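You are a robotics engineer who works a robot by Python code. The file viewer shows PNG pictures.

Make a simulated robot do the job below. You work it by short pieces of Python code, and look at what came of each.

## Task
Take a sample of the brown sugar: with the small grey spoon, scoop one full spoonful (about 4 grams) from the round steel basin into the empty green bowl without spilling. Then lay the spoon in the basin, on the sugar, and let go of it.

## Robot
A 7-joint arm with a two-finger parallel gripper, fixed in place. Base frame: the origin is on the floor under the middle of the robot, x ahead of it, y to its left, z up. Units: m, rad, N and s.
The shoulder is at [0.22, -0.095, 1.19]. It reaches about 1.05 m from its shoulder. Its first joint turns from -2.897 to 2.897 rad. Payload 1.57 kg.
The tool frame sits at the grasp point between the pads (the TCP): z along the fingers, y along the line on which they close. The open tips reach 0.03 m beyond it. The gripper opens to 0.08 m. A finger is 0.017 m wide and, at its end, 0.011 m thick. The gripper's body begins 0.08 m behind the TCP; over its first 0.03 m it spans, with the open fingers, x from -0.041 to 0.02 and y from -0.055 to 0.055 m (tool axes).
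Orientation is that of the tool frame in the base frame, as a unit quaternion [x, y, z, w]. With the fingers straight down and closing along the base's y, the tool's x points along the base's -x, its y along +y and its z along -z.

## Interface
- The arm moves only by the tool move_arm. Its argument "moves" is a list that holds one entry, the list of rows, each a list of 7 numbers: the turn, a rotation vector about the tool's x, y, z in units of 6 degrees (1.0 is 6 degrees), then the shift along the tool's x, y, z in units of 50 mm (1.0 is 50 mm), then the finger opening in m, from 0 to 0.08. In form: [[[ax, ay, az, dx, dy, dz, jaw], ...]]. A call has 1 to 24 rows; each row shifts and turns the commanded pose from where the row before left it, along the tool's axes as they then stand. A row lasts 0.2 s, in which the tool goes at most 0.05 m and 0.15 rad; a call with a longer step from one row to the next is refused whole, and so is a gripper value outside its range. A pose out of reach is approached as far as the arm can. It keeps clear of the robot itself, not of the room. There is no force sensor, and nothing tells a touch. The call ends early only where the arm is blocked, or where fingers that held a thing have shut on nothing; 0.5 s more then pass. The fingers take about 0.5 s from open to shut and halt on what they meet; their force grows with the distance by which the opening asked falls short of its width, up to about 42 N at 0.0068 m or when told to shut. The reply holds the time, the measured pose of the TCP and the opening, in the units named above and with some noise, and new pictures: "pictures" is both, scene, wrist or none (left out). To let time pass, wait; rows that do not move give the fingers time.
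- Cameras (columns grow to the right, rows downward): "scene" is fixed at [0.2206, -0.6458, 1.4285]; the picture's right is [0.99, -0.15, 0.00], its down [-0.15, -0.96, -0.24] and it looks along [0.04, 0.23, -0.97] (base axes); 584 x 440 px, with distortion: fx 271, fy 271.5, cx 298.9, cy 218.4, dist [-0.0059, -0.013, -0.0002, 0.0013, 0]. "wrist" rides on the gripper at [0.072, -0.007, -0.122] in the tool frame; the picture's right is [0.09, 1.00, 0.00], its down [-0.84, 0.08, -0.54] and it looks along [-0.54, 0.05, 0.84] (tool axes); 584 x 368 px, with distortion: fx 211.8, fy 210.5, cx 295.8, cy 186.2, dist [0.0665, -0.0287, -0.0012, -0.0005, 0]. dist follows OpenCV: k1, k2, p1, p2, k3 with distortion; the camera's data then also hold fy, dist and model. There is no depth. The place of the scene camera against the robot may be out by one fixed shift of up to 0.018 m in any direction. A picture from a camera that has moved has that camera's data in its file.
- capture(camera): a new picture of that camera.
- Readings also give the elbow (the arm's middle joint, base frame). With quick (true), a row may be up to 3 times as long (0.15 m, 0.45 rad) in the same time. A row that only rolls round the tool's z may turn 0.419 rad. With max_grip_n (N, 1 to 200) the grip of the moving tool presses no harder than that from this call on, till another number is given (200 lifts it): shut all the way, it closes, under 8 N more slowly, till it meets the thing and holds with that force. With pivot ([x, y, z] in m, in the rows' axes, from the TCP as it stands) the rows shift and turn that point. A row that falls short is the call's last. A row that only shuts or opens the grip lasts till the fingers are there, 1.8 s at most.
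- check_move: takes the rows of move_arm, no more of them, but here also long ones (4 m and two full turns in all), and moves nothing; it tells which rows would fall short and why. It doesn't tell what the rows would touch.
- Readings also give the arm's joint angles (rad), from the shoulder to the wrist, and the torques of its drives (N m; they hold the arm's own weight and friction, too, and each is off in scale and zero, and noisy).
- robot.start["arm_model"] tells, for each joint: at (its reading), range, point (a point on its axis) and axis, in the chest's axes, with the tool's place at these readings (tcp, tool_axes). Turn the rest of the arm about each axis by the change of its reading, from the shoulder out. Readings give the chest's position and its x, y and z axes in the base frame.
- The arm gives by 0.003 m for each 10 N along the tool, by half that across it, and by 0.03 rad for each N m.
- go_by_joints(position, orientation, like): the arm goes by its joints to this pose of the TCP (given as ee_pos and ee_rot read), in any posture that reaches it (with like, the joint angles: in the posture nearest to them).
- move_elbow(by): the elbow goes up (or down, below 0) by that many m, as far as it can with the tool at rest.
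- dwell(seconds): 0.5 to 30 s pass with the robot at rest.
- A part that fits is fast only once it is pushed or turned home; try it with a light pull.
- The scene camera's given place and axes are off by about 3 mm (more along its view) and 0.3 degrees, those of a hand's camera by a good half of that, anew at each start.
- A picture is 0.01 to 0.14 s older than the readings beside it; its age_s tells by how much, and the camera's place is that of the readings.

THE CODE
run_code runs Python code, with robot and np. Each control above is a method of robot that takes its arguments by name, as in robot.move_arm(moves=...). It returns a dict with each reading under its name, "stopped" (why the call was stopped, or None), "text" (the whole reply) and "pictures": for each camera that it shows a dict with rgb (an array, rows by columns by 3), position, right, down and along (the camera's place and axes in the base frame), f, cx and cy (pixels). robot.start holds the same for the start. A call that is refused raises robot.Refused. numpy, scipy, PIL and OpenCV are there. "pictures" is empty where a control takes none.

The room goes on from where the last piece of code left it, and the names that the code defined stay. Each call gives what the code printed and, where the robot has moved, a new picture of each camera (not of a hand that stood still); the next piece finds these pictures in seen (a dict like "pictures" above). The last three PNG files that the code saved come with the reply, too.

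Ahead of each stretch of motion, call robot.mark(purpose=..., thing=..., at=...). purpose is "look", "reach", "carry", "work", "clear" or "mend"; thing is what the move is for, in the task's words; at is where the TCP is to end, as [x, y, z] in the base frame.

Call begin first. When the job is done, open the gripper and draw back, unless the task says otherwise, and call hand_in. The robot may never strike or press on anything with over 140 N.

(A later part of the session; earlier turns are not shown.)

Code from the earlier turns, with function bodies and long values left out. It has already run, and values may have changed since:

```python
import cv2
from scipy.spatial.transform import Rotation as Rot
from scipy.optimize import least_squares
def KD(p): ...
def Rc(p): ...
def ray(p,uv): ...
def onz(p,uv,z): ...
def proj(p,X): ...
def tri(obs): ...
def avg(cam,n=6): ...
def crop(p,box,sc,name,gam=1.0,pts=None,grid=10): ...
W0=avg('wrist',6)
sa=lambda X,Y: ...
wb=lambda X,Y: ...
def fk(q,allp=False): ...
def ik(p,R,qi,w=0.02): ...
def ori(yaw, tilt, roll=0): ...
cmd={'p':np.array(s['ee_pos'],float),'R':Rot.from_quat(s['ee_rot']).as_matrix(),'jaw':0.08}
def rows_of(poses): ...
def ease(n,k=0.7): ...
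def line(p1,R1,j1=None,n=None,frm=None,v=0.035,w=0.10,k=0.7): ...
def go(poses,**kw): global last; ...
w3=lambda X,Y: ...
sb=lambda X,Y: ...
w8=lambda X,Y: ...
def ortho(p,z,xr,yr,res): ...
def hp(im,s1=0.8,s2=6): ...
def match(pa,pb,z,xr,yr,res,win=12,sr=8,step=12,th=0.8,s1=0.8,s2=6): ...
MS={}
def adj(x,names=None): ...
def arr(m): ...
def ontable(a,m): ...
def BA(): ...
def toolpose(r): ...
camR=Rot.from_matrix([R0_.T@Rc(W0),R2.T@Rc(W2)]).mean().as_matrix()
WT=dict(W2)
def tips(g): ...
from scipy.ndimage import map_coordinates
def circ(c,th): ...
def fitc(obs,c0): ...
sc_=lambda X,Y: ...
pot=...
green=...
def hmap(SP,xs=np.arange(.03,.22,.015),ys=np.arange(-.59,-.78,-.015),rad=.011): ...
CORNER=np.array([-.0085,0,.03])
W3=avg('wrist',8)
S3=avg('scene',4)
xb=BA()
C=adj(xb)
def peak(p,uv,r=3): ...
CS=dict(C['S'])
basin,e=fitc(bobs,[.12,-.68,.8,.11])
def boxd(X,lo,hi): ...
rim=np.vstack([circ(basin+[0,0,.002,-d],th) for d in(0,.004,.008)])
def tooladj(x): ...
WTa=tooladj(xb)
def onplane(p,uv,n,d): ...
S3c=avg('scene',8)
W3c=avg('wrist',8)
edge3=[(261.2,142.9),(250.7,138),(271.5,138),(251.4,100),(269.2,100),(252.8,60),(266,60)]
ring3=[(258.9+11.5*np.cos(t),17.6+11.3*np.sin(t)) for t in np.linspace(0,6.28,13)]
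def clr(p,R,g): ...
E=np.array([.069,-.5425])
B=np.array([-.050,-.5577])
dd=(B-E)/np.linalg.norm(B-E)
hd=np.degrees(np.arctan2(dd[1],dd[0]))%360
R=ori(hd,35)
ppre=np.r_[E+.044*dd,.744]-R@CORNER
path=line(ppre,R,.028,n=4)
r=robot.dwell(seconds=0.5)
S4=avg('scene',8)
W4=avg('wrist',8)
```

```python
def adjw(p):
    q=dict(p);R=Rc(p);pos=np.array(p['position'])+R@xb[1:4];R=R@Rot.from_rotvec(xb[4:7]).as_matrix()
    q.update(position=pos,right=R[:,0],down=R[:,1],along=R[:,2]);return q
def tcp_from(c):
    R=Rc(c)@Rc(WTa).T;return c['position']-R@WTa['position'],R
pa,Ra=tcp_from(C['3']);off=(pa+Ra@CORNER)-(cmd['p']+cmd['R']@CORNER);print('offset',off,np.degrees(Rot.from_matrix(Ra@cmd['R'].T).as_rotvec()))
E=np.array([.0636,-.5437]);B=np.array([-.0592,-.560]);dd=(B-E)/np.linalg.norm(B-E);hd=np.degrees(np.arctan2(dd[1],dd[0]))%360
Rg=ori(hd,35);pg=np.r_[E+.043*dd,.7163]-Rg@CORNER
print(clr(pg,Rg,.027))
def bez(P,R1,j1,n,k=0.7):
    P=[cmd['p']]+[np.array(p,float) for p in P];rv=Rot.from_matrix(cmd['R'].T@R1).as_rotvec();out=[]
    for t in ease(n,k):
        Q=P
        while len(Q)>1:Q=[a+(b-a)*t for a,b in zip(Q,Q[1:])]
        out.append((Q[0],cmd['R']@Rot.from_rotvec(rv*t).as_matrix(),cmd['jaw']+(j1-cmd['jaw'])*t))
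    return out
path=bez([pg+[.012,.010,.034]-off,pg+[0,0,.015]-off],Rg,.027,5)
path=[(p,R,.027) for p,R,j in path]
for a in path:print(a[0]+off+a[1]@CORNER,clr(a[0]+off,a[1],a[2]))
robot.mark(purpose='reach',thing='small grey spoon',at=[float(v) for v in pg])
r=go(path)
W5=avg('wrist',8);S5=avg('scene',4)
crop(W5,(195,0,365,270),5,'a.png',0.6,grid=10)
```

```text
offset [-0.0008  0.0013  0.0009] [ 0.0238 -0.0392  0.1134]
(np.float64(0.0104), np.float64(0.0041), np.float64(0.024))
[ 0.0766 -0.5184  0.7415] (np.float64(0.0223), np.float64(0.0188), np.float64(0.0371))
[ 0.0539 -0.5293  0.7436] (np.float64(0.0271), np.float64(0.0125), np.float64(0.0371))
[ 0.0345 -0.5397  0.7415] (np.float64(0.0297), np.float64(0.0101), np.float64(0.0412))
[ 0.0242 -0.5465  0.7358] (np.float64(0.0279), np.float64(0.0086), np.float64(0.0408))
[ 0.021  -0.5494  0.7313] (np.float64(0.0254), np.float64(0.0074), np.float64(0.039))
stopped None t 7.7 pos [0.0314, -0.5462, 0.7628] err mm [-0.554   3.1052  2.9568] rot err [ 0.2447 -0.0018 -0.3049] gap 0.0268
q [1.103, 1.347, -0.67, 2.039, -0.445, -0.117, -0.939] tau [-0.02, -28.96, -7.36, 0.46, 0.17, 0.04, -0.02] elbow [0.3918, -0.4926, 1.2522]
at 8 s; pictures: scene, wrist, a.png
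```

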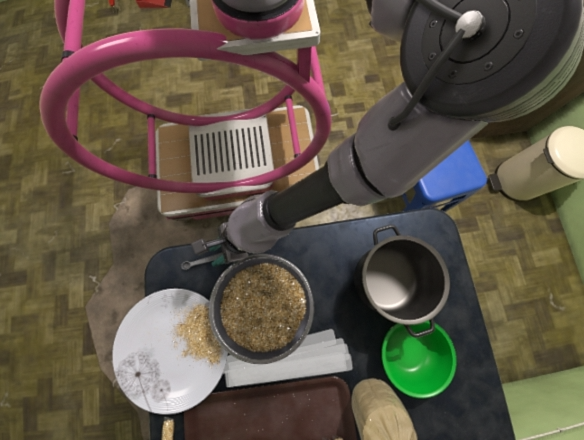

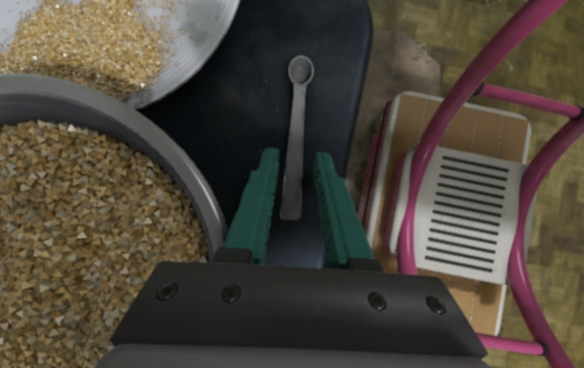

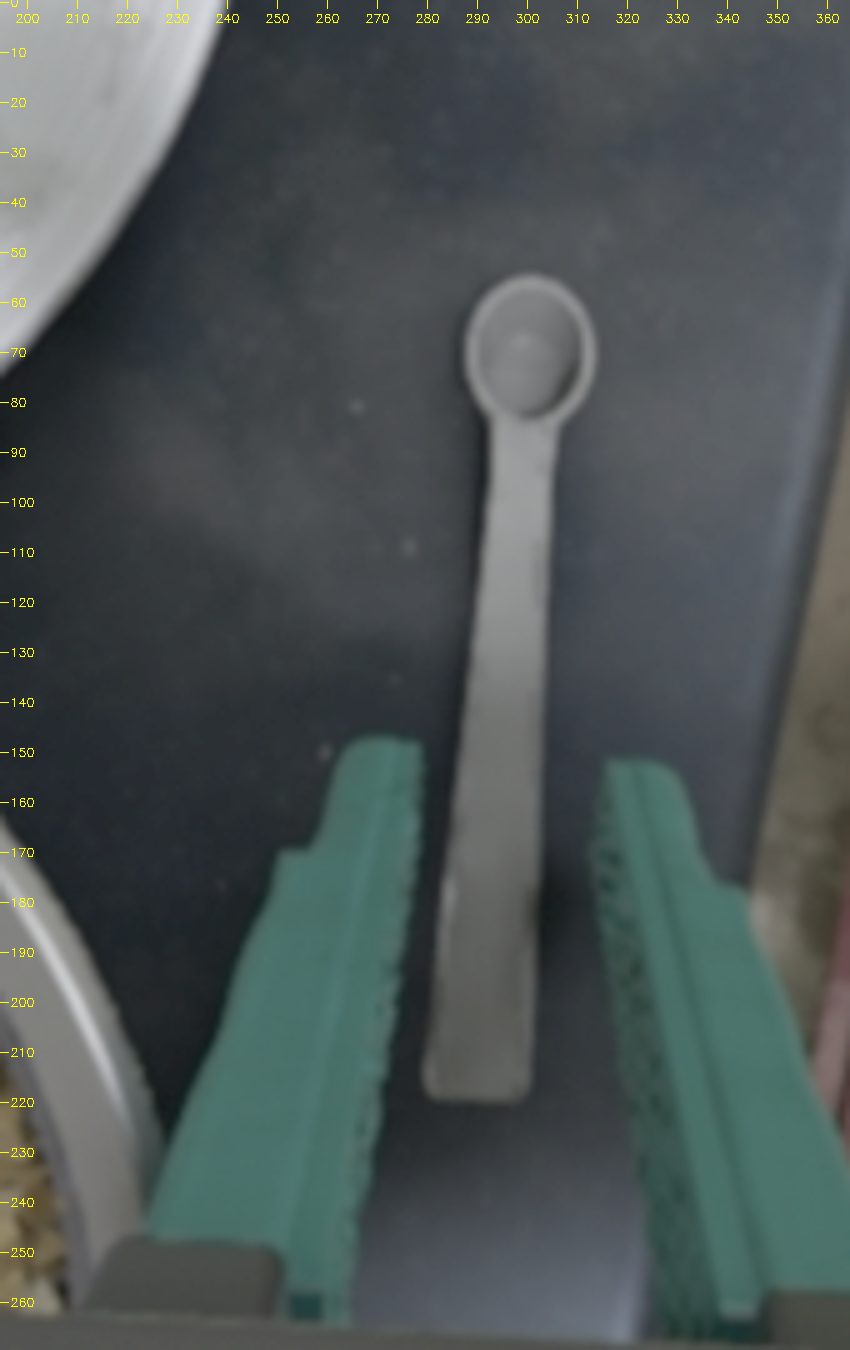

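```python
C5=adjw(W5)
sp3=[(228.991,86.2),(241.7797,52.8147),(230.7825,32.0066),(240.7688,73.914)]
sp5=[peak(C5,u,2)[0] for u in[(259.5,150),(276.3,109),(266,81),(273.6,135.3)]]
for a,b in zip(sp3,sp5):print(b,tri([(C['3'],a),(C5,b)]),onz(C['3'],a,.716)-onz(C5,b,.716))
def edge(p,a,b):
    g=p['rgb'].astype(float).mean(2);t=np.linspace(0,1,201);u=a[0]+(b[0]-a[0])*t;v=a[1]+(b[1]-a[1])*t
    pr=map_coordinates(cv2.GaussianBlur(g,(0,0),.6),[v,u],order=3);i=np.abs(np.gradient(pr)).argmax();return np.array([u[i],v[i]])
e5=edge(C5,(290,215),(289.6,225));e3=edge(C['3'],(261.2,139),(261.2,145.5))
print('end',e5,e3,tri([(C['3'],e3),(C5,e5)]))
t5=edge(C5,(301,50),(300.8,56));t3=edge(C['3'],(258.9,2),(258.9,8));print('tip',t5,t3,tri([(C['3'],t3),(C5,t5)]))
print('bowl',tri([(C['3'],(258.9,17.6)),(C5,(300.5,70))]))
pa,Ra=tcp_from(C5);print('corner',pa+Ra@CORNER,'cmd',cmd['p']+cmd['R']@CORNER,np.degrees(Rot.from_matrix(Ra@cmd['R'].T).as_rotvec()))
for v in(95,120,145,165,190,210):
    z=.727-(v-70)/150*.008
    c=300.5-(v-70)*.072;l=edge(C5,(c-14,v),(c,v));rr=edge(C5,(c+14,v),(c,v));X=(onz(C5,[l,rr],z)-pa)@Ra;print(v,X.mean(0),X[1,1]-X[0,1])
print(onplane(WTa,[edge(C5,(275,152),(283,152)),edge(C5,(310,155),(319,155))],[1,0,0],.006))
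print(onplane(WTa,[edge(W0,(238,150),(248,150)),edge(W0,(346,158),(354,158))],[1,0,0],.006))
```

```text
[259.3401 149.9677] (array([ 0.01  , -0.5797,  0.7167]), [array([ 0.9, -0.1]), array([-1. ,  0.1])]) [[ 0.0001 -0.0017  0.    ]]
[276.381  108.9247] (array([-0.0275, -0.5728,  0.717 ]), [array([ 0.9, -0.2]), array([-1.1,  0.1])]) [[ 0.0001 -0.0019  0.    ]]
[265.9043  80.8617] (array([-0.0487, -0.5863,  0.7173]), [array([ 1. , -0.1]), array([-1.1,  0.1])]) [[-0.     -0.0021  0.    ]]
[273.5055 135.4612] (array([-0.0047, -0.5707,  0.7167]), [array([ 1. , -0.2]), array([-1.1,  0.1])]) [[ 0.0003 -0.002   0.    ]]
end [289.82 219.5 ] [261.2  142.51] (array([ 0.0629, -0.5427,  0.7185]), [array([ 1.3, -0.3]), array([-1.4,  0.2])])
tip [300.844  54.68 ] [258.9    6.74] (array([-0.0708, -0.5608,  0.7276]), [array([ 0.5, -0.2]), array([-0.6,  0.1])])
bowl (array([-0.0584, -0.5589,  0.7278]), [array([ 0.9, -0.3]), array([-1.1,  0.2])])
corner [ 0.0215 -0.5462  0.7314] cmd [ 0.0218 -0.5507  0.7304] [ 0.0823 -0.0352 -0.1217]
95 [ 0.039  -0.0013  0.0702] 0.009754540387871498
120 [ 0.0218 -0.0013  0.0598] 0.011214887887887458
145 [ 0.0042 -0.0013  0.0491] 0.013086376673468701
165 [-0.01   -0.001   0.0405] 0.014481292872371397
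190 [-0.028  -0.0011  0.0296] 0.016458460063322876
210 [-0.0424 -0.0011  0.0208] 0.017652711173737706
[[ 0.006  -0.0135  0.0281]
 [ 0.006   0.0144  0.0283]]
[[ 0.006  -0.0415  0.0256]
 [ 0.006   0.0398  0.0278]]
at 8 s; pictures: none, as the robot has not moved
```

```python
pgr=cmd['p']+cmd['R']@np.array([0,-.0012,0])+[0,0,-.0151]
path=line(pgr,Rg,.027,n=3)+[(pgr,Rg,0.0)]
r=go(path)
W6=avg('wrist',8);C6=adjw(W6);pa,Ra=tcp_from(C6);print('corner',pa+Ra@CORNER)
crop(W6,(215,20,385,270),5,'a.png',0.6,grid=10)
```

```text
stopped None t 9.1 pos [0.0309, -0.5497, 0.7493] err mm [-1.2119  0.7947  4.5568] rot err [-0.0575  0.1223 -0.0879] gap 0.0136
q [1.103, 1.379, -0.667, 2.014, -0.433, -0.12, -0.929] tau [0.03, -25.93, -5.77, 1.43, 0.09, 0.04, -0.05] elbow [0.3928, -0.4921, 1.2403]
corner [ 0.0201 -0.5486  0.7199]
at 9 s; pictures: scene, wrist, a.png
```

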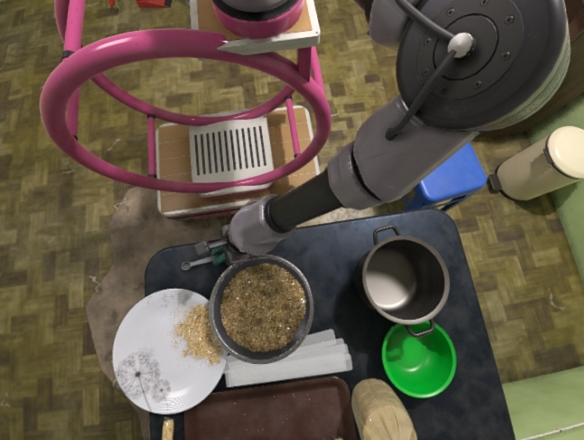

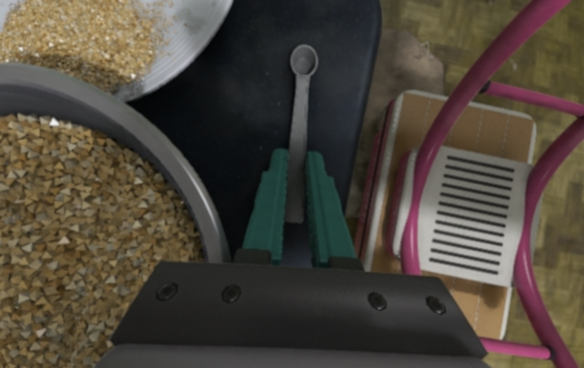

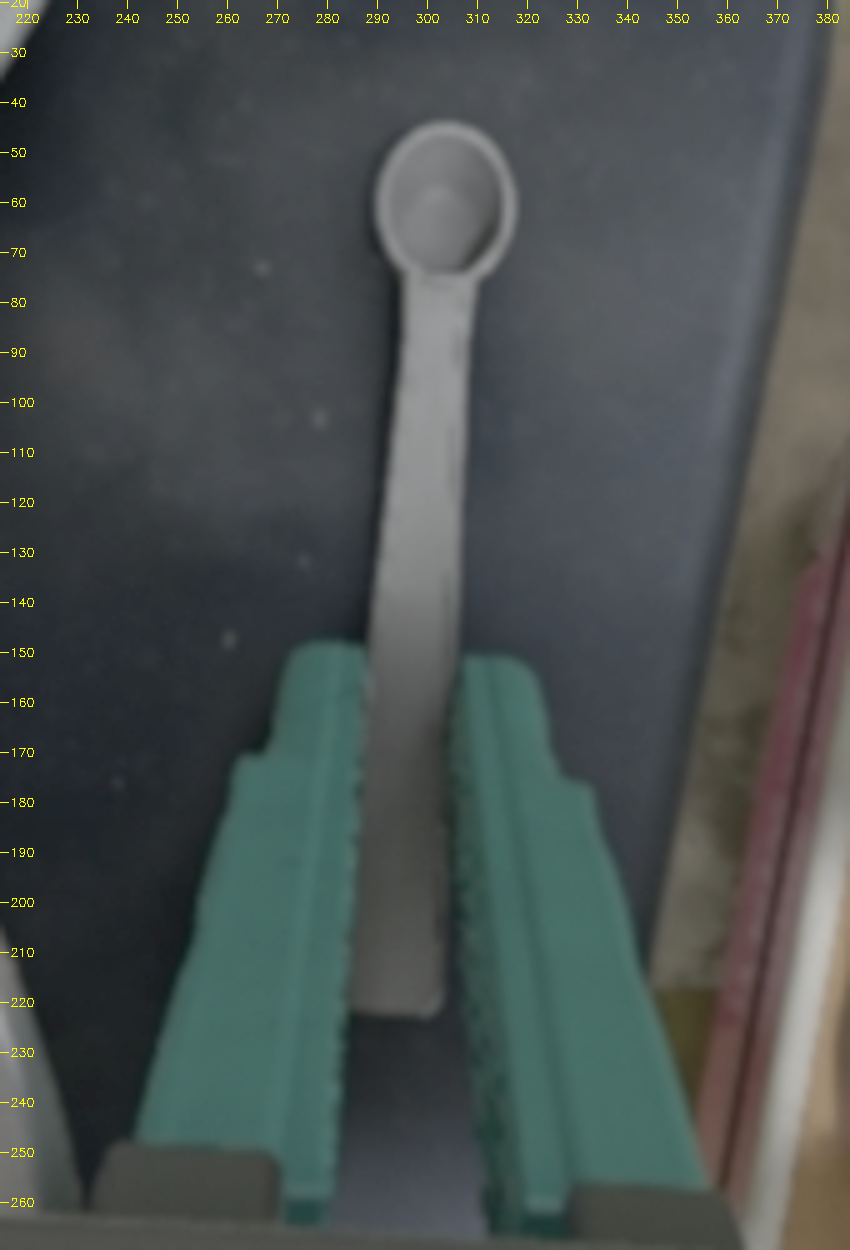

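```python
SPK=np.vstack([onz(C['3'],a,.716) for a in sp3])
def fixcam(c,uv):
    def f(d):
        q=dict(c);q['position']=c['position']+d;return (proj(q,SPK)-uv).ravel()
    r=least_squares(f,np.zeros(3),x_scale=.001);q=dict(c);q['position']=c['position']+r.x;print('shift',r.x,r.fun.round(2));return q
sp6=[peak(C6,u,2)[0] for u in[(260.3,147.5),(278.5,103),(267,73),(275.3,131.8)]]
C5f=fixcam(C5,np.array(sp5));C6f=fixcam(C6,np.array(sp6))
pa,Ra=tcp_from(C6f);print('corner',pa+Ra@CORNER)
def ringpts(c,cen,rx,ry):
    return np.array([edge(c,(cen[0]+(rx+3)*np.sin(t),cen[1]-(ry+3)*np.cos(t)),(cen[0]+(rx-1.2)*np.sin(t),cen[1]-(ry-1.2)*np.cos(t))) for t in np.radians(np.arange(-135,136,9))])
C3=dict(C['3']);C3['rgb']=W4['rgb']
for c,cen,rx,ry in((C3,(258.9,17.8),11.3,11.2),(C5f,(300.5,70),13.2,15.3),(C6f,(303.7,60.3),14.2,16.6)):
    X=onz(c,ringpts(c,cen,rx,ry),.727);el=cv2.fitEllipse((X[:,:2]*1000).astype(np.float32));v=np.r_[np.array(el[0])/1000,.727]-c['position']
    print(el,el[1][1]/el[1][0],'tan view',np.hypot(*v[:2])/-v[2])
SP=np.array([tri([(C[a],u),(C[b],v)])[0] for (a,b) in[('1','2'),('S','2'),('2','3'),('S','3'),('1','3')] for u,v,c in MS[a,b] if c>.65])
hmap(SP,rad=.009)
crop(W6,(280,35,330,85),20,'a.png',0.9,grid=5)
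```

```text
shift [ 0.0003 -0.0018  0.0007] [ 0.23 -0.06  0.01  0.02 -0.14 -0.07 -0.1   0.11]
shift [ 0.0014 -0.0017 -0.0012] [ 0.02 -0.12  0.03  0.08  0.03 -0.08 -0.07  0.11]
corner [ 0.0216 -0.5503  0.7187]
((-58.61446762084961, -559.6557006835938), (21.067489624023438, 25.476255416870117), 97.33555603027344) 1.2092686822932774 tan view 1.1792889856843634
((-59.103084564208984, -559.8436279296875), (21.130325317382812, 25.158205032348633), 96.6401138305664) 1.1906208094038333 tan view 0.5947259021579276
((-59.20792007446289, -560.664794921875), (20.950626373291016, 24.916982650756836), 97.3509292602539) 1.1893192216210942 tan view 0.6481491240281163
       0.030 0.045 0.060 0.075 0.090 0.105 0.120 0.135 0.150 0.165 0.180 0.195 0.210
-0.590     .     .     .   788   757   754   760   762   761   761     .     .   765
-0.605     .   753   756   757   758   757   757   757   759   759   758     .     .
-0.620     .   756   755   757   756   757   758   758   759   760   758   759     .
-0.635     .   755   754   756   755   754   759   760   762   760   760   757   762
-0.650   754   754   754   754   754   754   756   756   755   759   759   759   762
-0.665   756   755   754   754   757   761   760   758   755   759   760   762   763
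-0.680   756   756   756   756   761   766   766   765   764   766   766   765   763
-0.695   758   758     .     .   762   766   767   766   766   768   767   765   762
-0.710   757   757   760   759   755     .     .   763   767     .   763   760   759
-0.725   757   758   759   757   753   749   748     .   759   759     .   755   755
-0.740     .   768     .     .   755   757   756   757   758   758   758   751   752
-0.755     .     .     .     .   755   756     .     .     .     .   753   751     .
-0.770     .     .     .     .     .     .     .     .     .     .     .     .     .
at 9 s; pictures: a.png
```

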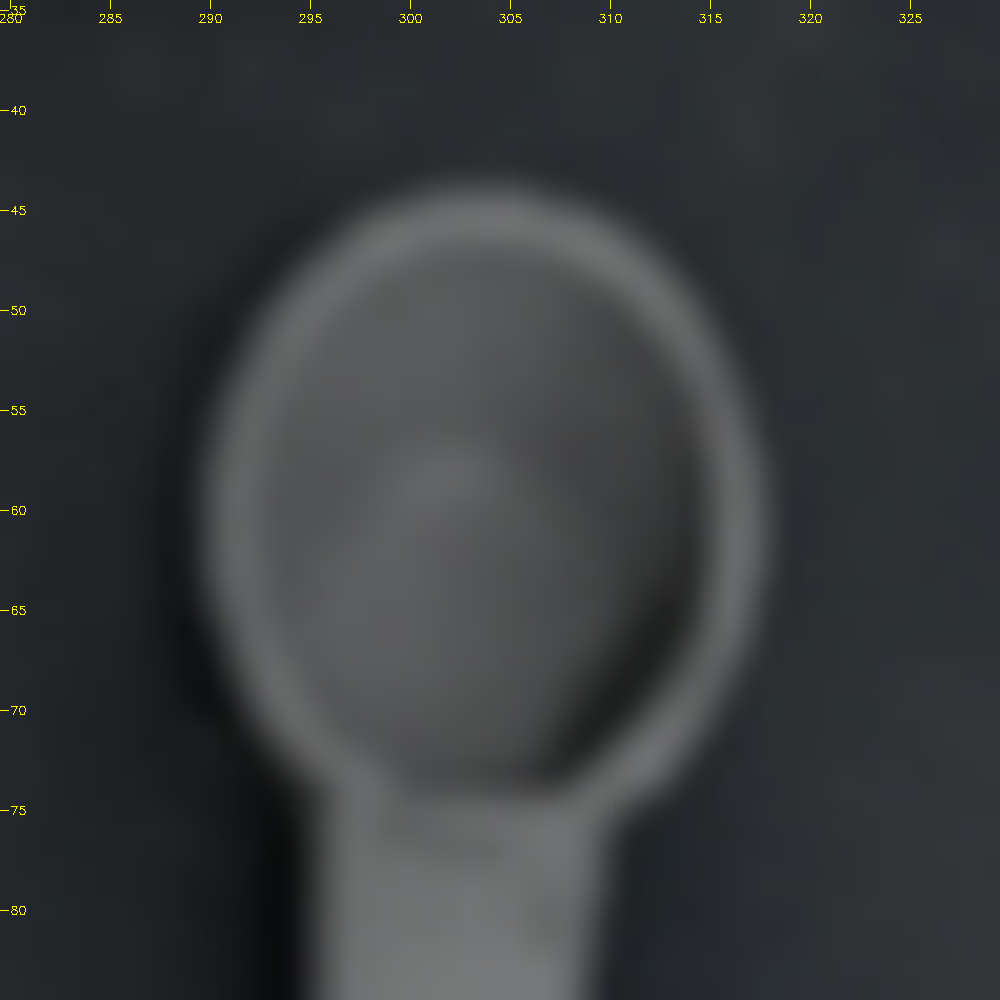

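```python
def Rsp(h,p,r=0):return Rot.from_euler('ZYX',[h,p,r],degrees=True).as_matrix()
Rs0=Rsp(187.4,-3);b0=np.array([-.0592,-.5607,.727])
Bt=Ra.T@(b0-pa);Rts=Ra.T@Rs0;print(Bt,Rts)
OFF=np.array([-.0005,.0018,.0013])
def sp(b,h,p,r=0,j=0.0):
    R=Rsp(h,p,r)@Rts.T;return (np.array(b,float)-R@Bt-OFF,R,j)
def bx(lo,hi,n=5):
    g=np.stack(np.meshgrid(*[np.linspace(a,b,n) for a,b in zip(lo,hi)]),-1).reshape(-1,3);return g
tt=np.linspace(0,2*np.pi,16,endpoint=False)
parts={'spoon':bx((-.123,-.009,-.004),(-.012,.009,0),7)@Rts.T+Bt,'sbowl':bx((-.012,-.01,-.011),(.012,.01,0),3)@Rts.T+Bt,
 'fing':bx((-.012,-.023,-.08),(.01,.023,.032),6),'body':bx((-.041,-.055,-.13),(.02,.055,-.075),6),'cam':bx((.04,-.028,-.16),(.10,.015,-.11)),
 'wrist':np.array([[.06*np.cos(t),.06*np.sin(t),z] for t in tt for z in np.linspace(-.29,-.13,7)])}
def cyl(X,c,r,top):
    a=np.hypot(X[:,0]-c[0],X[:,1]-c[1])-r;b=X[:,2]-top;return np.where((a<0)&(b<0),np.maximum(a,b),np.hypot(np.maximum(a,0),np.maximum(b,0)))
def ringd(X,c,r,top,w=.008):
    a=abs(np.hypot(X[:,0]-c[0],X[:,1]-c[1])-r+w)-w;b=X[:,2]-top;return np.where((a<0)&(b<0),np.maximum(a,b),np.hypot(np.maximum(a,0),np.maximum(b,0)))
print('pot handle',tri([(C['S'],sa(445,843)),(C['0'],wb(213,565))]),onz(C['S'],[sa(558,810)],.835))
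obst={'pot':lambda X:cyl(X,pot,pot[3],.86),'poth':lambda X:boxd(X,(.42,-.79,.825),(.485,-.75,.85)),'bag':lambda X:cyl(X,(.345,-.94),.056,.87),
 'green':lambda X:ringd(X,green,green[3],.79),'basin':lambda X:ringd(X,basin,basin[3],.778),'table':lambda X:X[:,2]-.735}
def clear(p,R):
    out=[]
    for k,Q in parts.items():
        X=Q@R.T+p+OFF
        for o,f in obst.items():out.append((round(float(f(X).min()),3),k,o))
    return sorted(out)
from scipy.interpolate import PchipInterpolator
def spl(keys):
    K=np.array(keys,float);f=PchipInterpolator(K[:,0],K[:,1:]);return [f(t) for t in np.arange(K[0,0]+1,K[-1,0]+.5)]
def poses(st,j=0.0):return [sp(a[:3],*a[3:6],j) for a in st]
def show(path,q=None,frm=None):
    q=np.array(last['joint angles']) if q is None else q;p0,R0=(cmd['p'],cmd['R']) if frm is None else frm[:2]
    for p,R,j in path:
        q,e,er=ik(p,R,q);print('tip',p+OFF+R@CORNER,'step %.3f %.3f'%(np.linalg.norm(p-p0),Rot.from_matrix(R0.T@R).magnitude()),q.round(2),'%.3f'%e,clear(p,R)[:2]);p0,R0=p,R
    return q
bc=cmd['p']+OFF+cmd['R']@Bt;hpr=Rot.from_matrix(cmd['R']@Rts).as_euler('ZYX',degrees=True);hpr[0]%=360;print(bc,hpr)
HS=295;ds=np.array([np.cos(np.radians(HS)),np.sin(np.radians(HS))]);cs=np.array([.130,-.660])
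def bs(s_,z):return [*(cs+s_*ds),z]
lift=spl([[0,*bc,*hpr],[1,bc[0],bc[1],bc[2]+.008,*hpr],[3,bc[0],bc[1],.785,hpr[0]+2,0,0],[5,-.035,-.582,.825,202,2,0],[10,.05,-.635,.83,243,16,0],[16,*bs(-.042,.797),HS-5,36,0],[18,*bs(-.038,.785),HS,38,0]])
q1=show(poses(lift));print(robot.check_move(moves=[rows_of(poses(lift))])['text'])
res=[]
for h in(280,295,310,325,340,355,10,25,40):
  for p in(20,35,50):
    for sg in(1,-1):
      rr=sg*np.degrees(np.arccos(np.cos(np.radians(120))/np.cos(np.radians(p))))
      P,R,_=sp([.445,-.845,.805],h,p,rr);w=P-.225*R[:,2]
      res.append((clear(P,R)[0],h,p,round(rr),round(np.linalg.norm(w-[.22,-.096,1.19]),3),R[:,2].round(2)))
for a in sorted(res,key=lambda a:-a[0][0]):
    if a[4]<.82 and a[0][0]>-.005:print(a)
```

```text
[0.0628 0.0001 0.0701] [[ 0.8462  0.0014  0.5328]
 [ 0.0006 -1.      0.0016]
 [ 0.5328 -0.001  -0.8462]]
pot handle (array([ 0.4304, -0.7819,  0.84  ]), [array([-0.3,  0. ]), array([0.1, 0.5])]) [[ 0.4733 -0.7789  0.835 ]]
[-0.0593 -0.5606  0.7246] [187.5241  -2.8061   0.0923]
tip [ 0.0215 -0.55    0.7246] step 0.008 0.000 [ 1.11  1.37 -0.66  2.01 -0.44 -0.11 -0.93] 0.000 [(-0.014, 'fing', 'table'), (-0.014, 'sbowl', 'table')]
tip [ 0.0215 -0.5492  0.7496] step 0.025 0.022 [ 1.12  1.3  -0.67  2.05 -0.48 -0.11 -0.96] 0.000 [(0.01, 'sbowl', 'table'), (0.011, 'fing', 'table')]
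tip [ 0.0213 -0.5472  0.781 ] step 0.032 0.039 [ 1.14  1.2  -0.67  2.11 -0.53 -0.12 -1.  ] 0.000 [(0.029, 'spoon', 'basin'), (0.031, 'fing', 'basin')]
tip [ 0.0286 -0.5483  0.8074] step 0.027 0.088 [ 1.12  1.14 -0.7   2.16 -0.56 -0.18 -1.04] 0.000 [(0.036, 'fing', 'basin'), (0.041, 'spoon', 'basin')]
tip [ 0.0409 -0.5514  0.8238] step 0.020 0.133 [ 1.08  1.12 -0.75  2.21 -0.58 -0.28 -1.09] 0.000 [(0.045, 'fing', 'basin'), (0.054, 'spoon', 'basin')]
tip [ 0.0519 -0.5542  0.8284] step 0.011 0.134 [ 1.06  1.11 -0.77  2.24 -0.6  -0.38 -1.14] 0.000 [(0.047, 'fing', 'basin'), (0.053, 'sbowl', 'basin')]
tip [ 0.0634 -0.5585  0.8335] step 0.012 0.149 [ 1.08  1.08 -0.78  2.26 -0.66 -0.47 -1.2 ] 0.000 [(0.043, 'sbowl', 'basin'), (0.05, 'spoon', 'basin')]
tip [ 0.0738 -0.5629  0.8389] step 0.011 0.159 [ 1.1   1.05 -0.78  2.25 -0.76 -0.53 -1.24] 0.000 [(0.038, 'sbowl', 'basin'), (0.049, 'spoon', 'basin')]
tip [ 0.0817 -0.5654  0.844 ] step 0.009 0.160 [ 1.14  1.01 -0.77  2.24 -0.9  -0.58 -1.27] 0.000 [(0.038, 'sbowl', 'basin'), (0.051, 'spoon', 'basin')]
tip [ 0.0862 -0.564   0.8487] step 0.006 0.155 [ 1.16  0.99 -0.78  2.23 -1.04 -0.62 -1.29] 0.000 [(0.038, 'sbowl', 'basin'), (0.052, 'spoon', 'basin')]
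tip [ 0.0883 -0.5596  0.8517] step 0.004 0.161 [ 1.18  0.99 -0.79  2.21 -1.18 -0.68 -1.3 ] 0.000 [(0.04, 'sbowl', 'basin'), (0.052, 'spoon', 'basin')]
tip [ 0.0894 -0.5559  0.8526] step 0.002 0.174 [ 1.19  1.   -0.81  2.17 -1.32 -0.75 -1.31] 0.000 [(0.042, 'sbowl', 'basin'), (0.05, 'spoon', 'basin')]
tip [ 0.09   -0.5539  0.8516] step 0.002 0.174 [ 1.18  1.02 -0.83  2.12 -1.45 -0.81 -1.31] 0.000 [(0.04, 'sbowl', 'basin'), (0.047, 'spoon', 'basin')]
tip [ 0.0903 -0.5538  0.8492] step 0.004 0.160 [ 1.17  1.05 -0.85  2.08 -1.55 -0.85 -1.32] 0.000 [(0.037, 'sbowl', 'basin'), (0.044, 'spoon', 'basin')]
tip [ 0.0902 -0.5553  0.8458] step 0.005 0.132 [ 1.16  1.08 -0.86  2.04 -1.62 -0.89 -1.34] 0.000 [(0.033, 'sbowl', 'basin'), (0.04, 'spoon', 'basin')]
tip [ 0.0889 -0.5575  0.8418] step 0.005 0.091 [ 1.15  1.11 -0.87  2.01 -1.66 -0.9  -1.35] 0.000 [(0.028, 'sbowl', 'basin'), (0.035, 'spoon', 'basin')]
tip [ 0.087  -0.5609  0.8374] step 0.006 0.058 [ 1.14  1.13 -0.87  1.98 -1.69 -0.91 -1.37] 0.000 [(0.026, 'sbowl', 'basin'), (0.031, 'spoon', 'basin')]
tip [ 0.0857 -0.5649  0.8322] step 0.007 0.036 [ 1.14  1.14 -0.87  1.96 -1.7  -0.92 -1.37] 0.000 [(0.026, 'sbowl', 'basin'), (0.028, 'spoon', 'basin')]
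every row is in reach
((0.014, 'fing', 'poth'), 325, 50, 141, np.float64(0.788), array([ 1.  , -0.05,  0.01]))
((0.01, 'cam', 'basin'), 355, 50, -141, np.float64(0.68), array([ 0.8 , -0.6 ,  0.02]))
((0.007, 'cam', 'basin'), 10, 50, -141, np.float64(0.744), array([ 0.93, -0.38,  0.02]))
((0.001, 'fing', 'poth'), 310, 50, 141, np.float64(0.72), array([ 0.95, -0.31,  0.01]))
((-0.001, 'fing', 'bag'), 25, 50, -141, np.float64(0.814), array([ 0.99, -0.12,  0.02]))
at 9 s; pictures: scene, wrist
```

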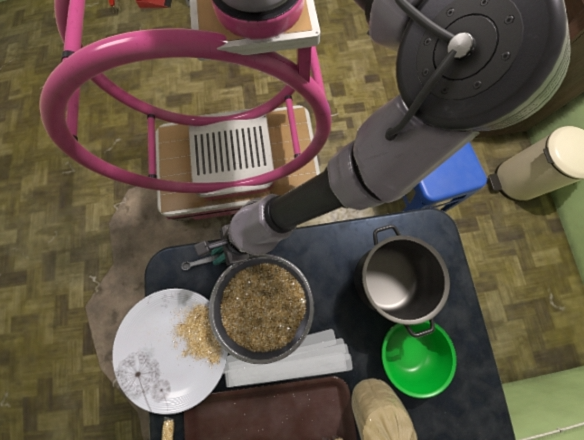

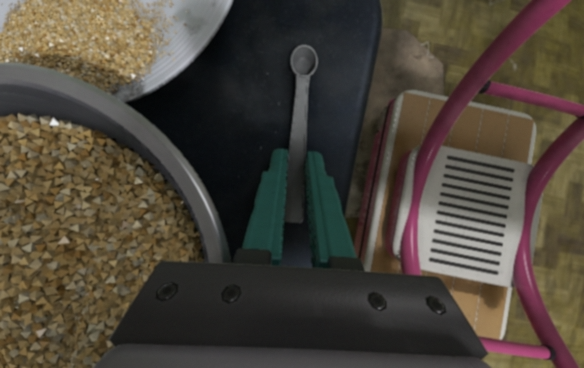

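```python
cs=np.array([.133,-.667])
lift=spl([[0,*bc,*hpr],[1,bc[0],bc[1],bc[2]+.008,*hpr],[3,bc[0],bc[1],.785,hpr[0]+2,0,0],[5,-.036,-.581,.822,201,2,0],[11,.052,-.640,.826,244,17,0],[18,*bs(-.040,.794),HS-5,36,0],[20,*bs(-.036,.783),HS,38,0]])
rw=np.array(rows_of(poses(lift)));print(np.linalg.norm(rw[:,:3],axis=1).max()*np.radians(6))
robot.mark(purpose='carry',thing='small grey spoon to the round steel basin',at=[float(v) for v in poses(lift)[-1][0]])
r=go(poses(lift));st=lift[-1]
W7=avg('wrist',8);C7=adjw(W7);S7=avg('scene',4)
pa7,Ra7=tcp_from(C7);print('bowl',pa7+Ra7@Bt,st)
crop(W7,(215,20,385,270),5,'a.png',0.8,grid=10,pts=ringpts(C6f,(303.7,60.3),14.2,16.6))
```

```text
0.14389050253278307
stopped None t 13.6 pos [0.0945, -0.5844, 0.8608] err mm [-0.4522  1.4968  2.9621] rot err [-0.0186  0.1573 -0.1315] gap 0.0136
q [1.19, 1.091, -0.798, 1.943, -1.815, -0.84, -1.325] tau [-0.13, -28.46, -7.03, -2.96, 0.01, -0.15, -0.01] elbow [0.3435, -0.4788, 1.3634]
bowl [ 0.117  -0.6334  0.7838] [  0.1178  -0.6344   0.783  295.      38.       0.    ]
at 14 s; pictures: scene, wrist, a.png
```

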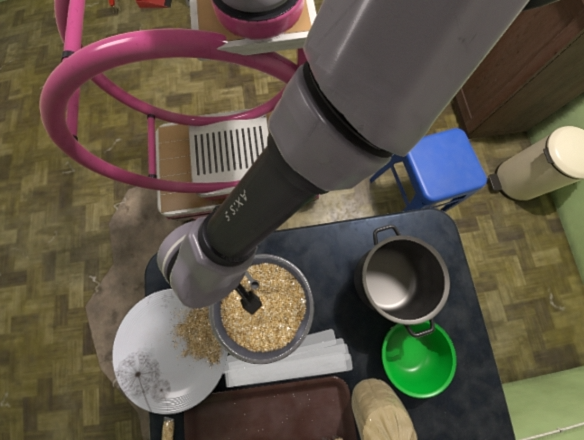

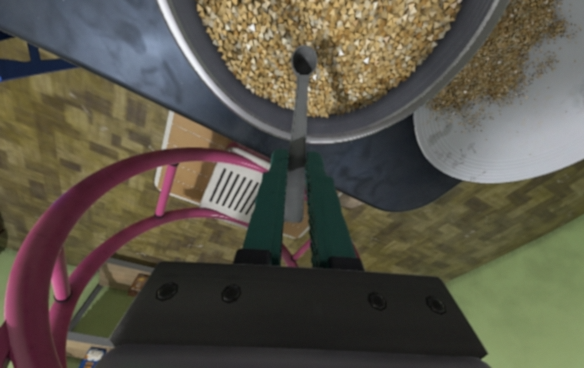

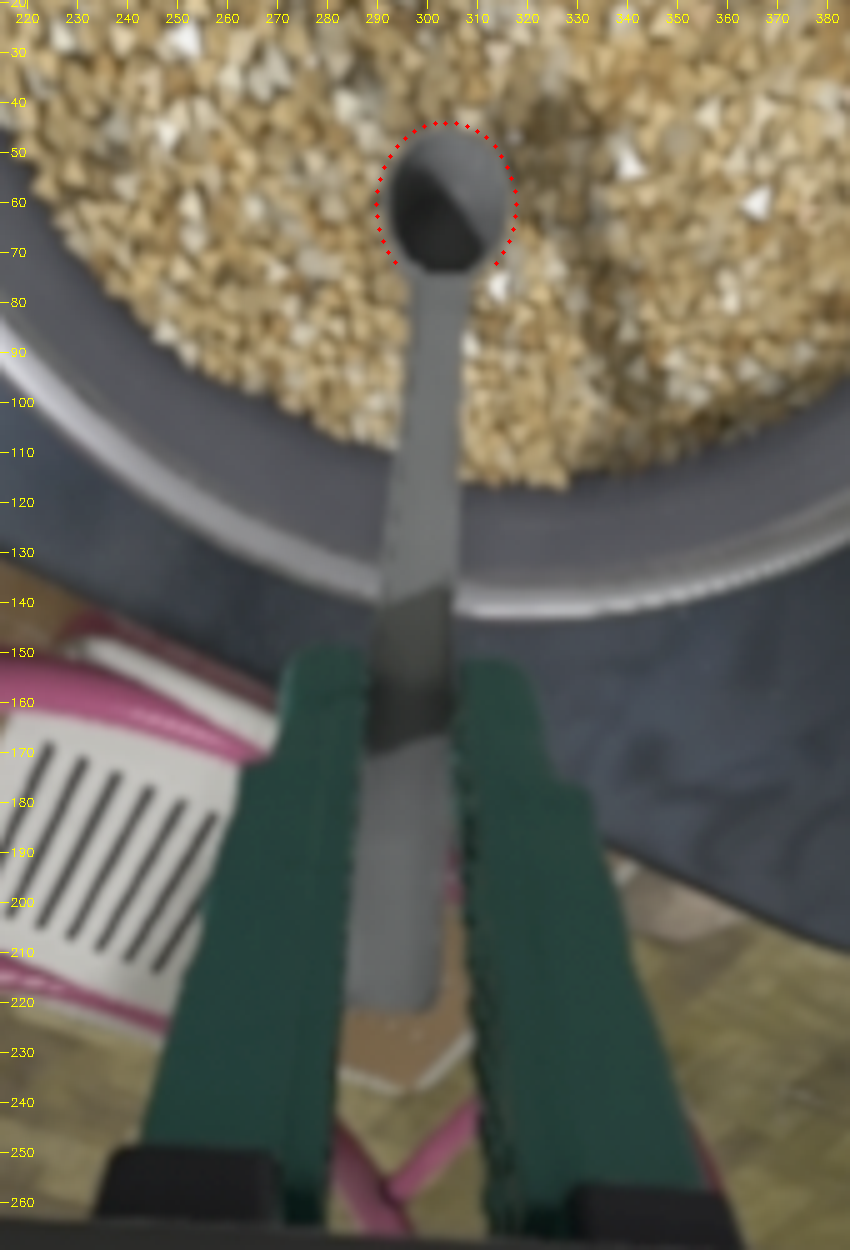

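```python
scoop=spl([[0,*st],[4,*bs(-.009,.761),HS,38,0],[7,*bs(.008,.749),HS,37,0],[11,*bs(.029,.746),HS,30,0],[14,*bs(.042,.751),HS,19,0],[17,*bs(.050,.764),HS,7,0],[20,*bs(.053,.782),HS,0,0],[23,*bs(.055,.803),HS,0,0]])
show(poses(scoop)[5::3]);print(robot.check_move(moves=[rows_of(poses(scoop))])['text'])
robot.mark(purpose='work',thing='scoop brown sugar from the round steel basin',at=[float(v) for v in poses(scoop)[-1][0]])
r=go(poses(scoop));st=scoop[-1]
W8=avg('wrist',8);C8=adjw(W8);S8=avg('scene',4)
pa8,Ra8=tcp_from(C8);print('bowl',pa8+Ra8@Bt,st)
RING=ringpts(C6f,(303.7,60.3),14.2,16.6)
crop(W8,(215,0,385,250),5,'a.png',0.8,grid=10)
crop(W8,(270,25,340,100),14,'b.png',0.9,grid=10,pts=RING[::2])
```

```text
tip [ 0.1057 -0.6082  0.7982] step 0.049 0.009 [ 1.2   1.18 -0.75  1.82 -1.8  -0.85 -1.24] 0.000 [(0.001, 'sbowl', 'table'), (0.021, 'spoon', 'table')]
tip [ 0.1116 -0.6209  0.7897] step 0.015 0.054 [ 1.22  1.18 -0.72  1.81 -1.75 -0.82 -1.3 ] 0.000 [(-0.004, 'sbowl', 'table'), (0.015, 'spoon', 'table')]
tip [ 0.1157 -0.6298  0.7802] step 0.010 0.131 [ 1.28  1.15 -0.65  1.86 -1.55 -0.74 -1.56] 0.000 [(-0.003, 'sbowl', 'table'), (0.014, 'spoon', 'table')]
tip [ 0.1183 -0.6354  0.7714] step 0.008 0.211 [ 1.32  1.16 -0.63  1.96 -1.07 -0.83 -1.99] 0.000 [(0.006, 'sbowl', 'table'), (0.014, 'spoon', 'basin')]
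tip [ 0.1201 -0.6392  0.771 ] step 0.002 0.191 [ 1.39  1.17 -0.59  2.03 -0.74 -1.02 -2.23] 0.000 [(0.016, 'spoon', 'basin'), (0.023, 'sbowl', 'table')]
tip [ 0.1212 -0.6416  0.7846] step 0.013 0.068 [ 1.41  1.15 -0.58  2.06 -0.67 -1.09 -2.28] 0.000 [(0.02, 'spoon', 'basin'), (0.043, 'sbowl', 'table')]
every row is in reach
stopped None t 18.6 pos [0.1182, -0.6347, 0.8305] err mm [-0.3659  1.8365  2.9266] rot err [ 0.1428  0.2474 -0.1443] gap 0.0136
q [1.494, 1.056, -0.485, 2.086, -0.738, -0.969, -2.379] tau [1.03, -28.62, -4.05, -2.36, 0.15, -0.6, 0.0] elbow [0.2306, -0.4922, 1.3725]
bowl [ 0.1565 -0.716   0.8036] [  0.1562  -0.7168   0.803  295.       0.       0.    ]
at 19 s; pictures: scene, wrist, a.png, b.png
```

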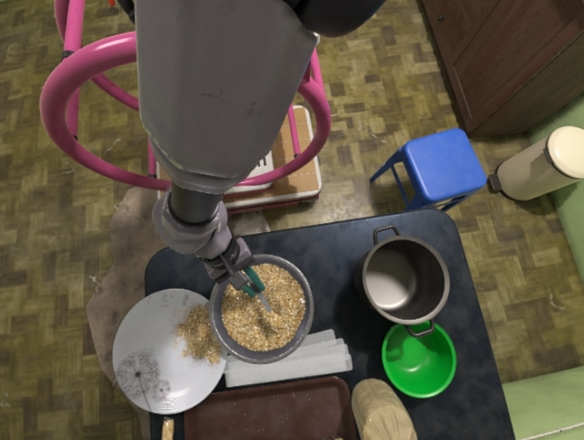

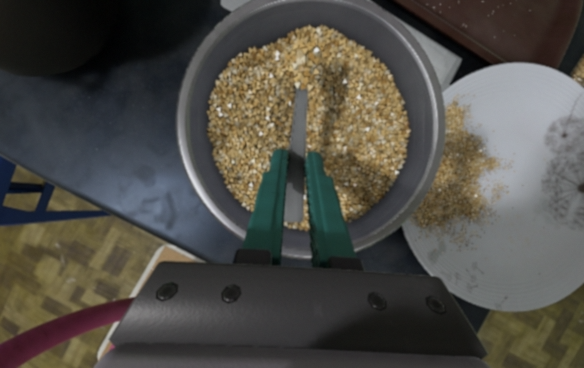

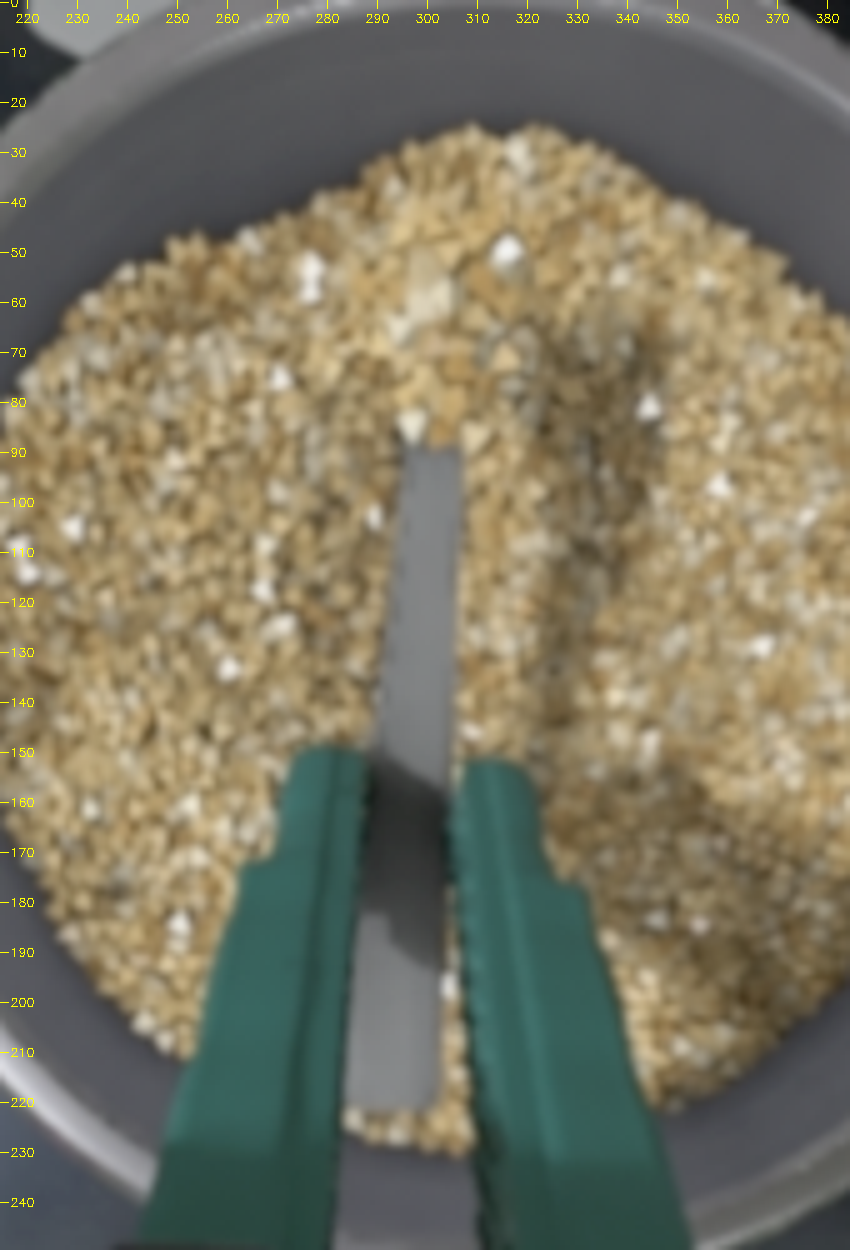

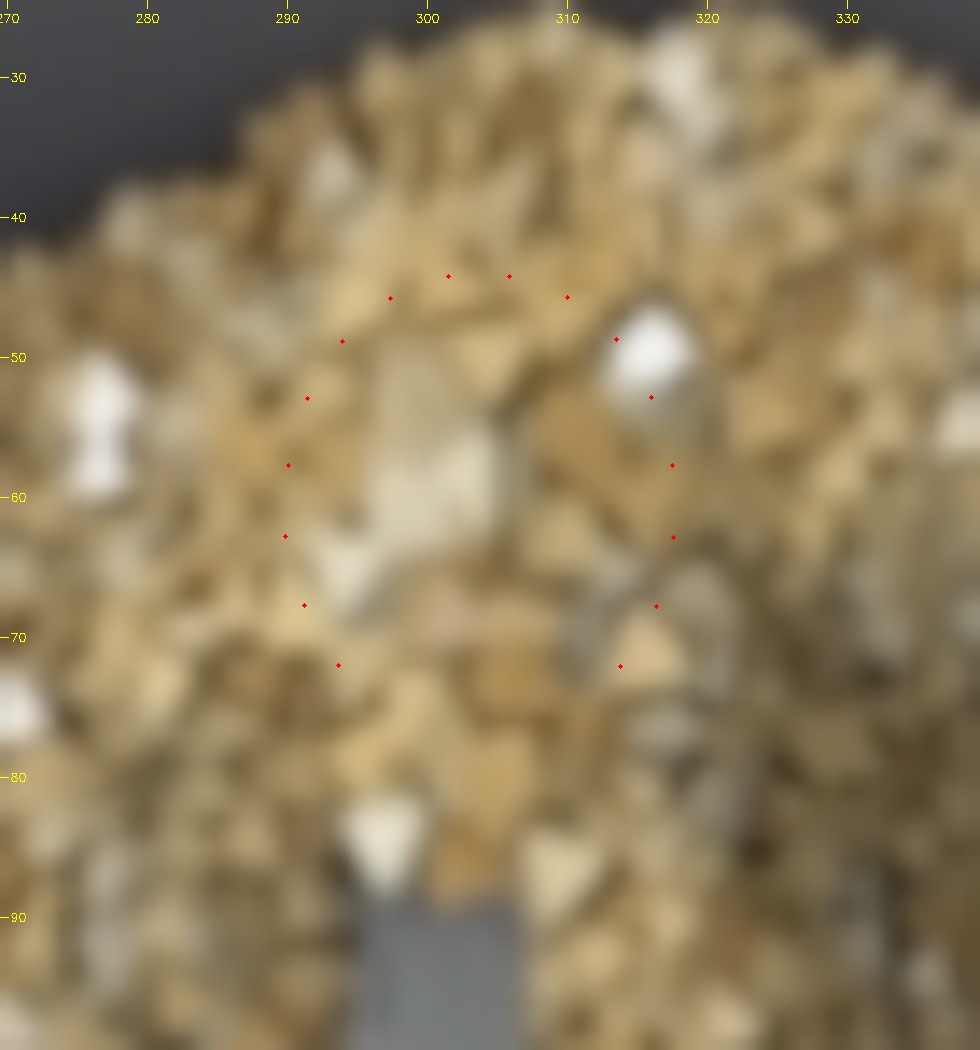

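```python
obst['knot']=lambda X:cyl(X,(.345,-.94),.028,.92)
ALL=np.vstack(list(parts.values()));SH=np.array([.22,-.096,1.19])
def mind(P,R):
    X=ALL@R.T+P+OFF;return np.array([f(X).min() for f in obst.values()])
def plan_pour(TH,x0,mg=.02,fix0=None,wr=.795):
    def f(x):
        K=x.reshape(-1,6).copy();K[0,4:]=0
        if fix0 is not None:K[0]=fix0
        rs=[];Rs=[];Ps=[]
        for a,t in zip(K,TH):
            P,R,_=sp(a[:3],*a[3:]);Rs.append(R);Ps.append(a[:3]);n=(R@Rts)[2,2]
            rs+=[(np.degrees(np.arccos(np.clip(n,-1,1)))-t)*(1 if t>0 else 0),*(np.maximum(mg-mind(P,R),0)*1500),max(np.linalg.norm(P-.225*R[:,2]-SH)-wr,0)*1500,*((a[:2]-green[:2])*70),(a[2]-.785)*60]
        w=np.array([Rot.from_matrix(a.T@b).as_rotvec() for a,b in zip(Rs,Rs[1:])]);d=np.diff(Ps,axis=0)
        return np.r_[rs,w.ravel()*7,np.diff(w,axis=0).ravel()*14,d.ravel()*100,np.diff(d,axis=0).ravel()*200]
    r=least_squares(f,x0.ravel(),x_scale=np.tile([.01,.01,.01,10,10,10],len(TH)),max_nfev=60);K=r.x.reshape(-1,6);K[0,4:]=0
    if fix0 is not None:K[0]=fix0
    return K,r.cost
TH=np.array([0,20,40,60,80,100,120])
x0=np.array([[.45,-.85,.82,h,p,r] for h,p,r in[(340,0,0),(330,20,3),(315,38,12),(300,52,35),(295,60,70),(305,58,110),(322,50,141)]],float)
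import time;t0=time.time()
KP,c=plan_pour(TH,x0);print(c,time.time()-t0);print(KP)
def mj(n):t=np.arange(1,n+1)/n;return 10*t**3-15*t**4+6*t**5
def carry_to(a,b,n=24,zup=.012):
    out=[]
    for t in mj(n):
        v=a+(b-a)*t;v[2]+=zup*np.sin(np.pi*t);out.append(v)
    return out
carry=carry_to(st,KP[0]);q=show(poses(carry)[2::3]);print()
show(poses(KP[1:]),q,poses(KP)[0])
print(robot.check_move(moves=[rows_of(poses(carry)[2::3]+poses(KP[1:]))])['text'])
```

```text
43.37682185671847 3.728994607925415
[[  0.4358  -0.8489   0.8146 323.5855   0.       0.    ]
 [  0.4327  -0.8501   0.8145 317.6987   6.2136  19.0581]
 [  0.4299  -0.8508   0.8148 312.721   13.8078  38.0229]
 [  0.4298  -0.8503   0.8148 307.4675  23.0684  57.1488]
 [  0.4319  -0.8492   0.8133 305.2166  33.2741  78.0045]
 [  0.4346  -0.848    0.8112 309.7912  42.2872 103.6652]
 [  0.4384  -0.8463   0.8091 322.7301  46.8717 135.6487]]
tip [ 0.1256 -0.6451  0.7997] step 0.005 0.008 [ 1.49  1.07 -0.48  2.07 -0.74 -0.97 -2.37] 0.000 [(0.031, 'spoon', 'basin'), (0.043, 'sbowl', 'basin')]
tip [ 0.1469 -0.6583  0.804 ] step 0.025 0.044 [ 1.46  1.06 -0.47  2.04 -0.78 -0.94 -2.35] 0.000 [(0.023, 'sbowl', 'basin'), (0.043, 'spoon', 'basin')]
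tip [ 0.1889 -0.6845  0.8113] step 0.050 0.086 [ 1.4   1.05 -0.46  1.98 -0.86 -0.89 -2.3 ] 0.000 [(0.026, 'sbowl', 'basin'), (0.033, 'spoon', 'basin')]
tip [ 0.2443 -0.7195  0.8168] step 0.065 0.112 [ 1.34  1.05 -0.44  1.88 -0.99 -0.85 -2.21] 0.000 [(0.035, 'fing', 'basin'), (0.039, 'spoon', 'basin')]
tip [ 0.3004 -0.7554  0.8165] step 0.066 0.112 [ 1.28  1.09 -0.42  1.74 -1.12 -0.82 -2.09] 0.000 [(0.02, 'sbowl', 'green'), (0.035, 'spoon', 'green')]
tip [ 0.3437 -0.7833  0.8132] step 0.052 0.086 [ 1.24  1.13 -0.42  1.61 -1.23 -0.83 -1.97] 0.000 [(0.017, 'sbowl', 'green'), (0.023, 'spoon', 'green')]
tip [ 0.3659 -0.7976  0.811 ] step 0.027 0.044 [ 1.22  1.16 -0.42  1.53 -1.29 -0.83 -1.91] 0.000 [(0.021, 'spoon', 'green'), (0.023, 'fing', 'green')]
tip [ 0.37   -0.8003  0.8106] step 0.005 0.008 [ 1.22  1.17 -0.42  1.52 -1.3  -0.84 -1.89] 0.000 [(0.02, 'fing', 'green'), (0.021, 'spoon', 'green')]

tip [ 0.3732 -0.7941  0.8196] step 0.009 0.369 [ 1.28  1.23 -0.44  1.32 -1.52 -1.14 -1.23] 0.000 [(0.021, 'fing', 'poth'), (0.023, 'spoon', 'green')]
tip [ 0.3773 -0.7902  0.8312] step 0.008 0.380 [ 1.39  1.31 -0.36  1.09 -1.58 -1.44 -0.69] 0.000 [(0.02, 'fing', 'poth'), (0.025, 'spoon', 'poth')]
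tip [ 0.3862 -0.7878  0.8449] step 0.008 0.406 [ 1.51  1.4  -0.22  0.91 -1.54 -1.67 -0.2 ] 0.000 [(0.02, 'cam', 'knot'), (0.02, 'fing', 'poth')]
tip [ 0.3955 -0.7907  0.8575] step 0.006 0.423 [ 1.61  1.49 -0.07  0.79 -1.46 -1.81  0.23] 0.000 [(0.02, 'cam', 'bag'), (0.02, 'spoon', 'poth')]
tip [ 0.3994 -0.7995  0.867 ] step 0.005 0.433 [ 1.7   1.58  0.09  0.73 -1.37 -1.88  0.59] 0.000 [(0.02, 'spoon', 'poth'), (0.023, 'fing', 'poth')]
tip [ 0.3973 -0.8115  0.8708] step 0.008 0.437 [ 1.77  1.67  0.24  0.73 -1.26 -1.88  0.87] 0.000 [(0.02, 'wrist', 'basin'), (0.021, 'fing', 'poth')]
every row is in reach
at 19 s; pictures: scene, wrist
```

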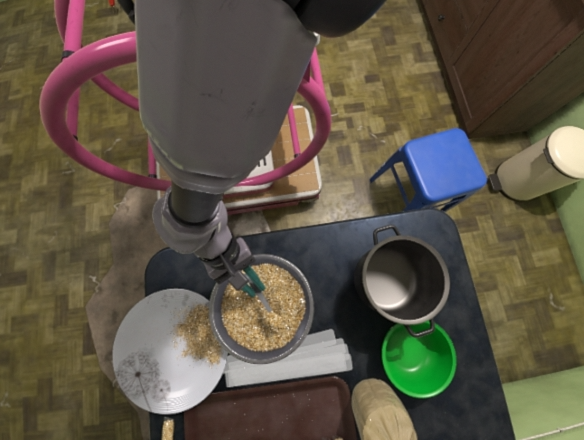

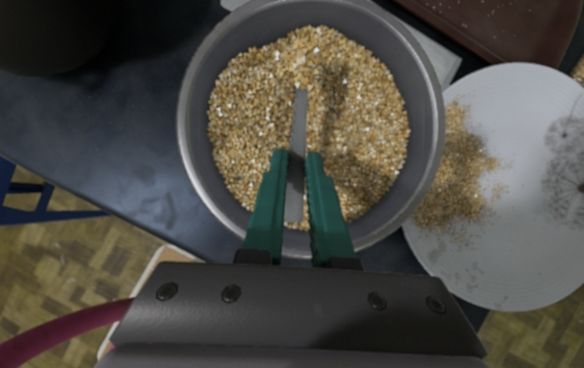

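```python
robot.dwell(seconds=1.0)
W9=avg('wrist',8);S9=avg('scene',8)
d=(np.abs(W9['rgb'].astype(int)-W8['rgb'])*5).clip(0,255).astype(np.uint8)
a=np.hstack([x[20:105,268:340] for x in(W8['rgb'],W9['rgb'],d)])
crop(a,(0,0,a.shape[1],a.shape[0]),7,'a.png',grid=0)
crop(S9,(235,275,300,340),14,'b.png',pts=proj(C['S'],[pa8+Ra8@Bt]))
```

```text
at 20 s; pictures: scene, wrist, a.png, b.png
```

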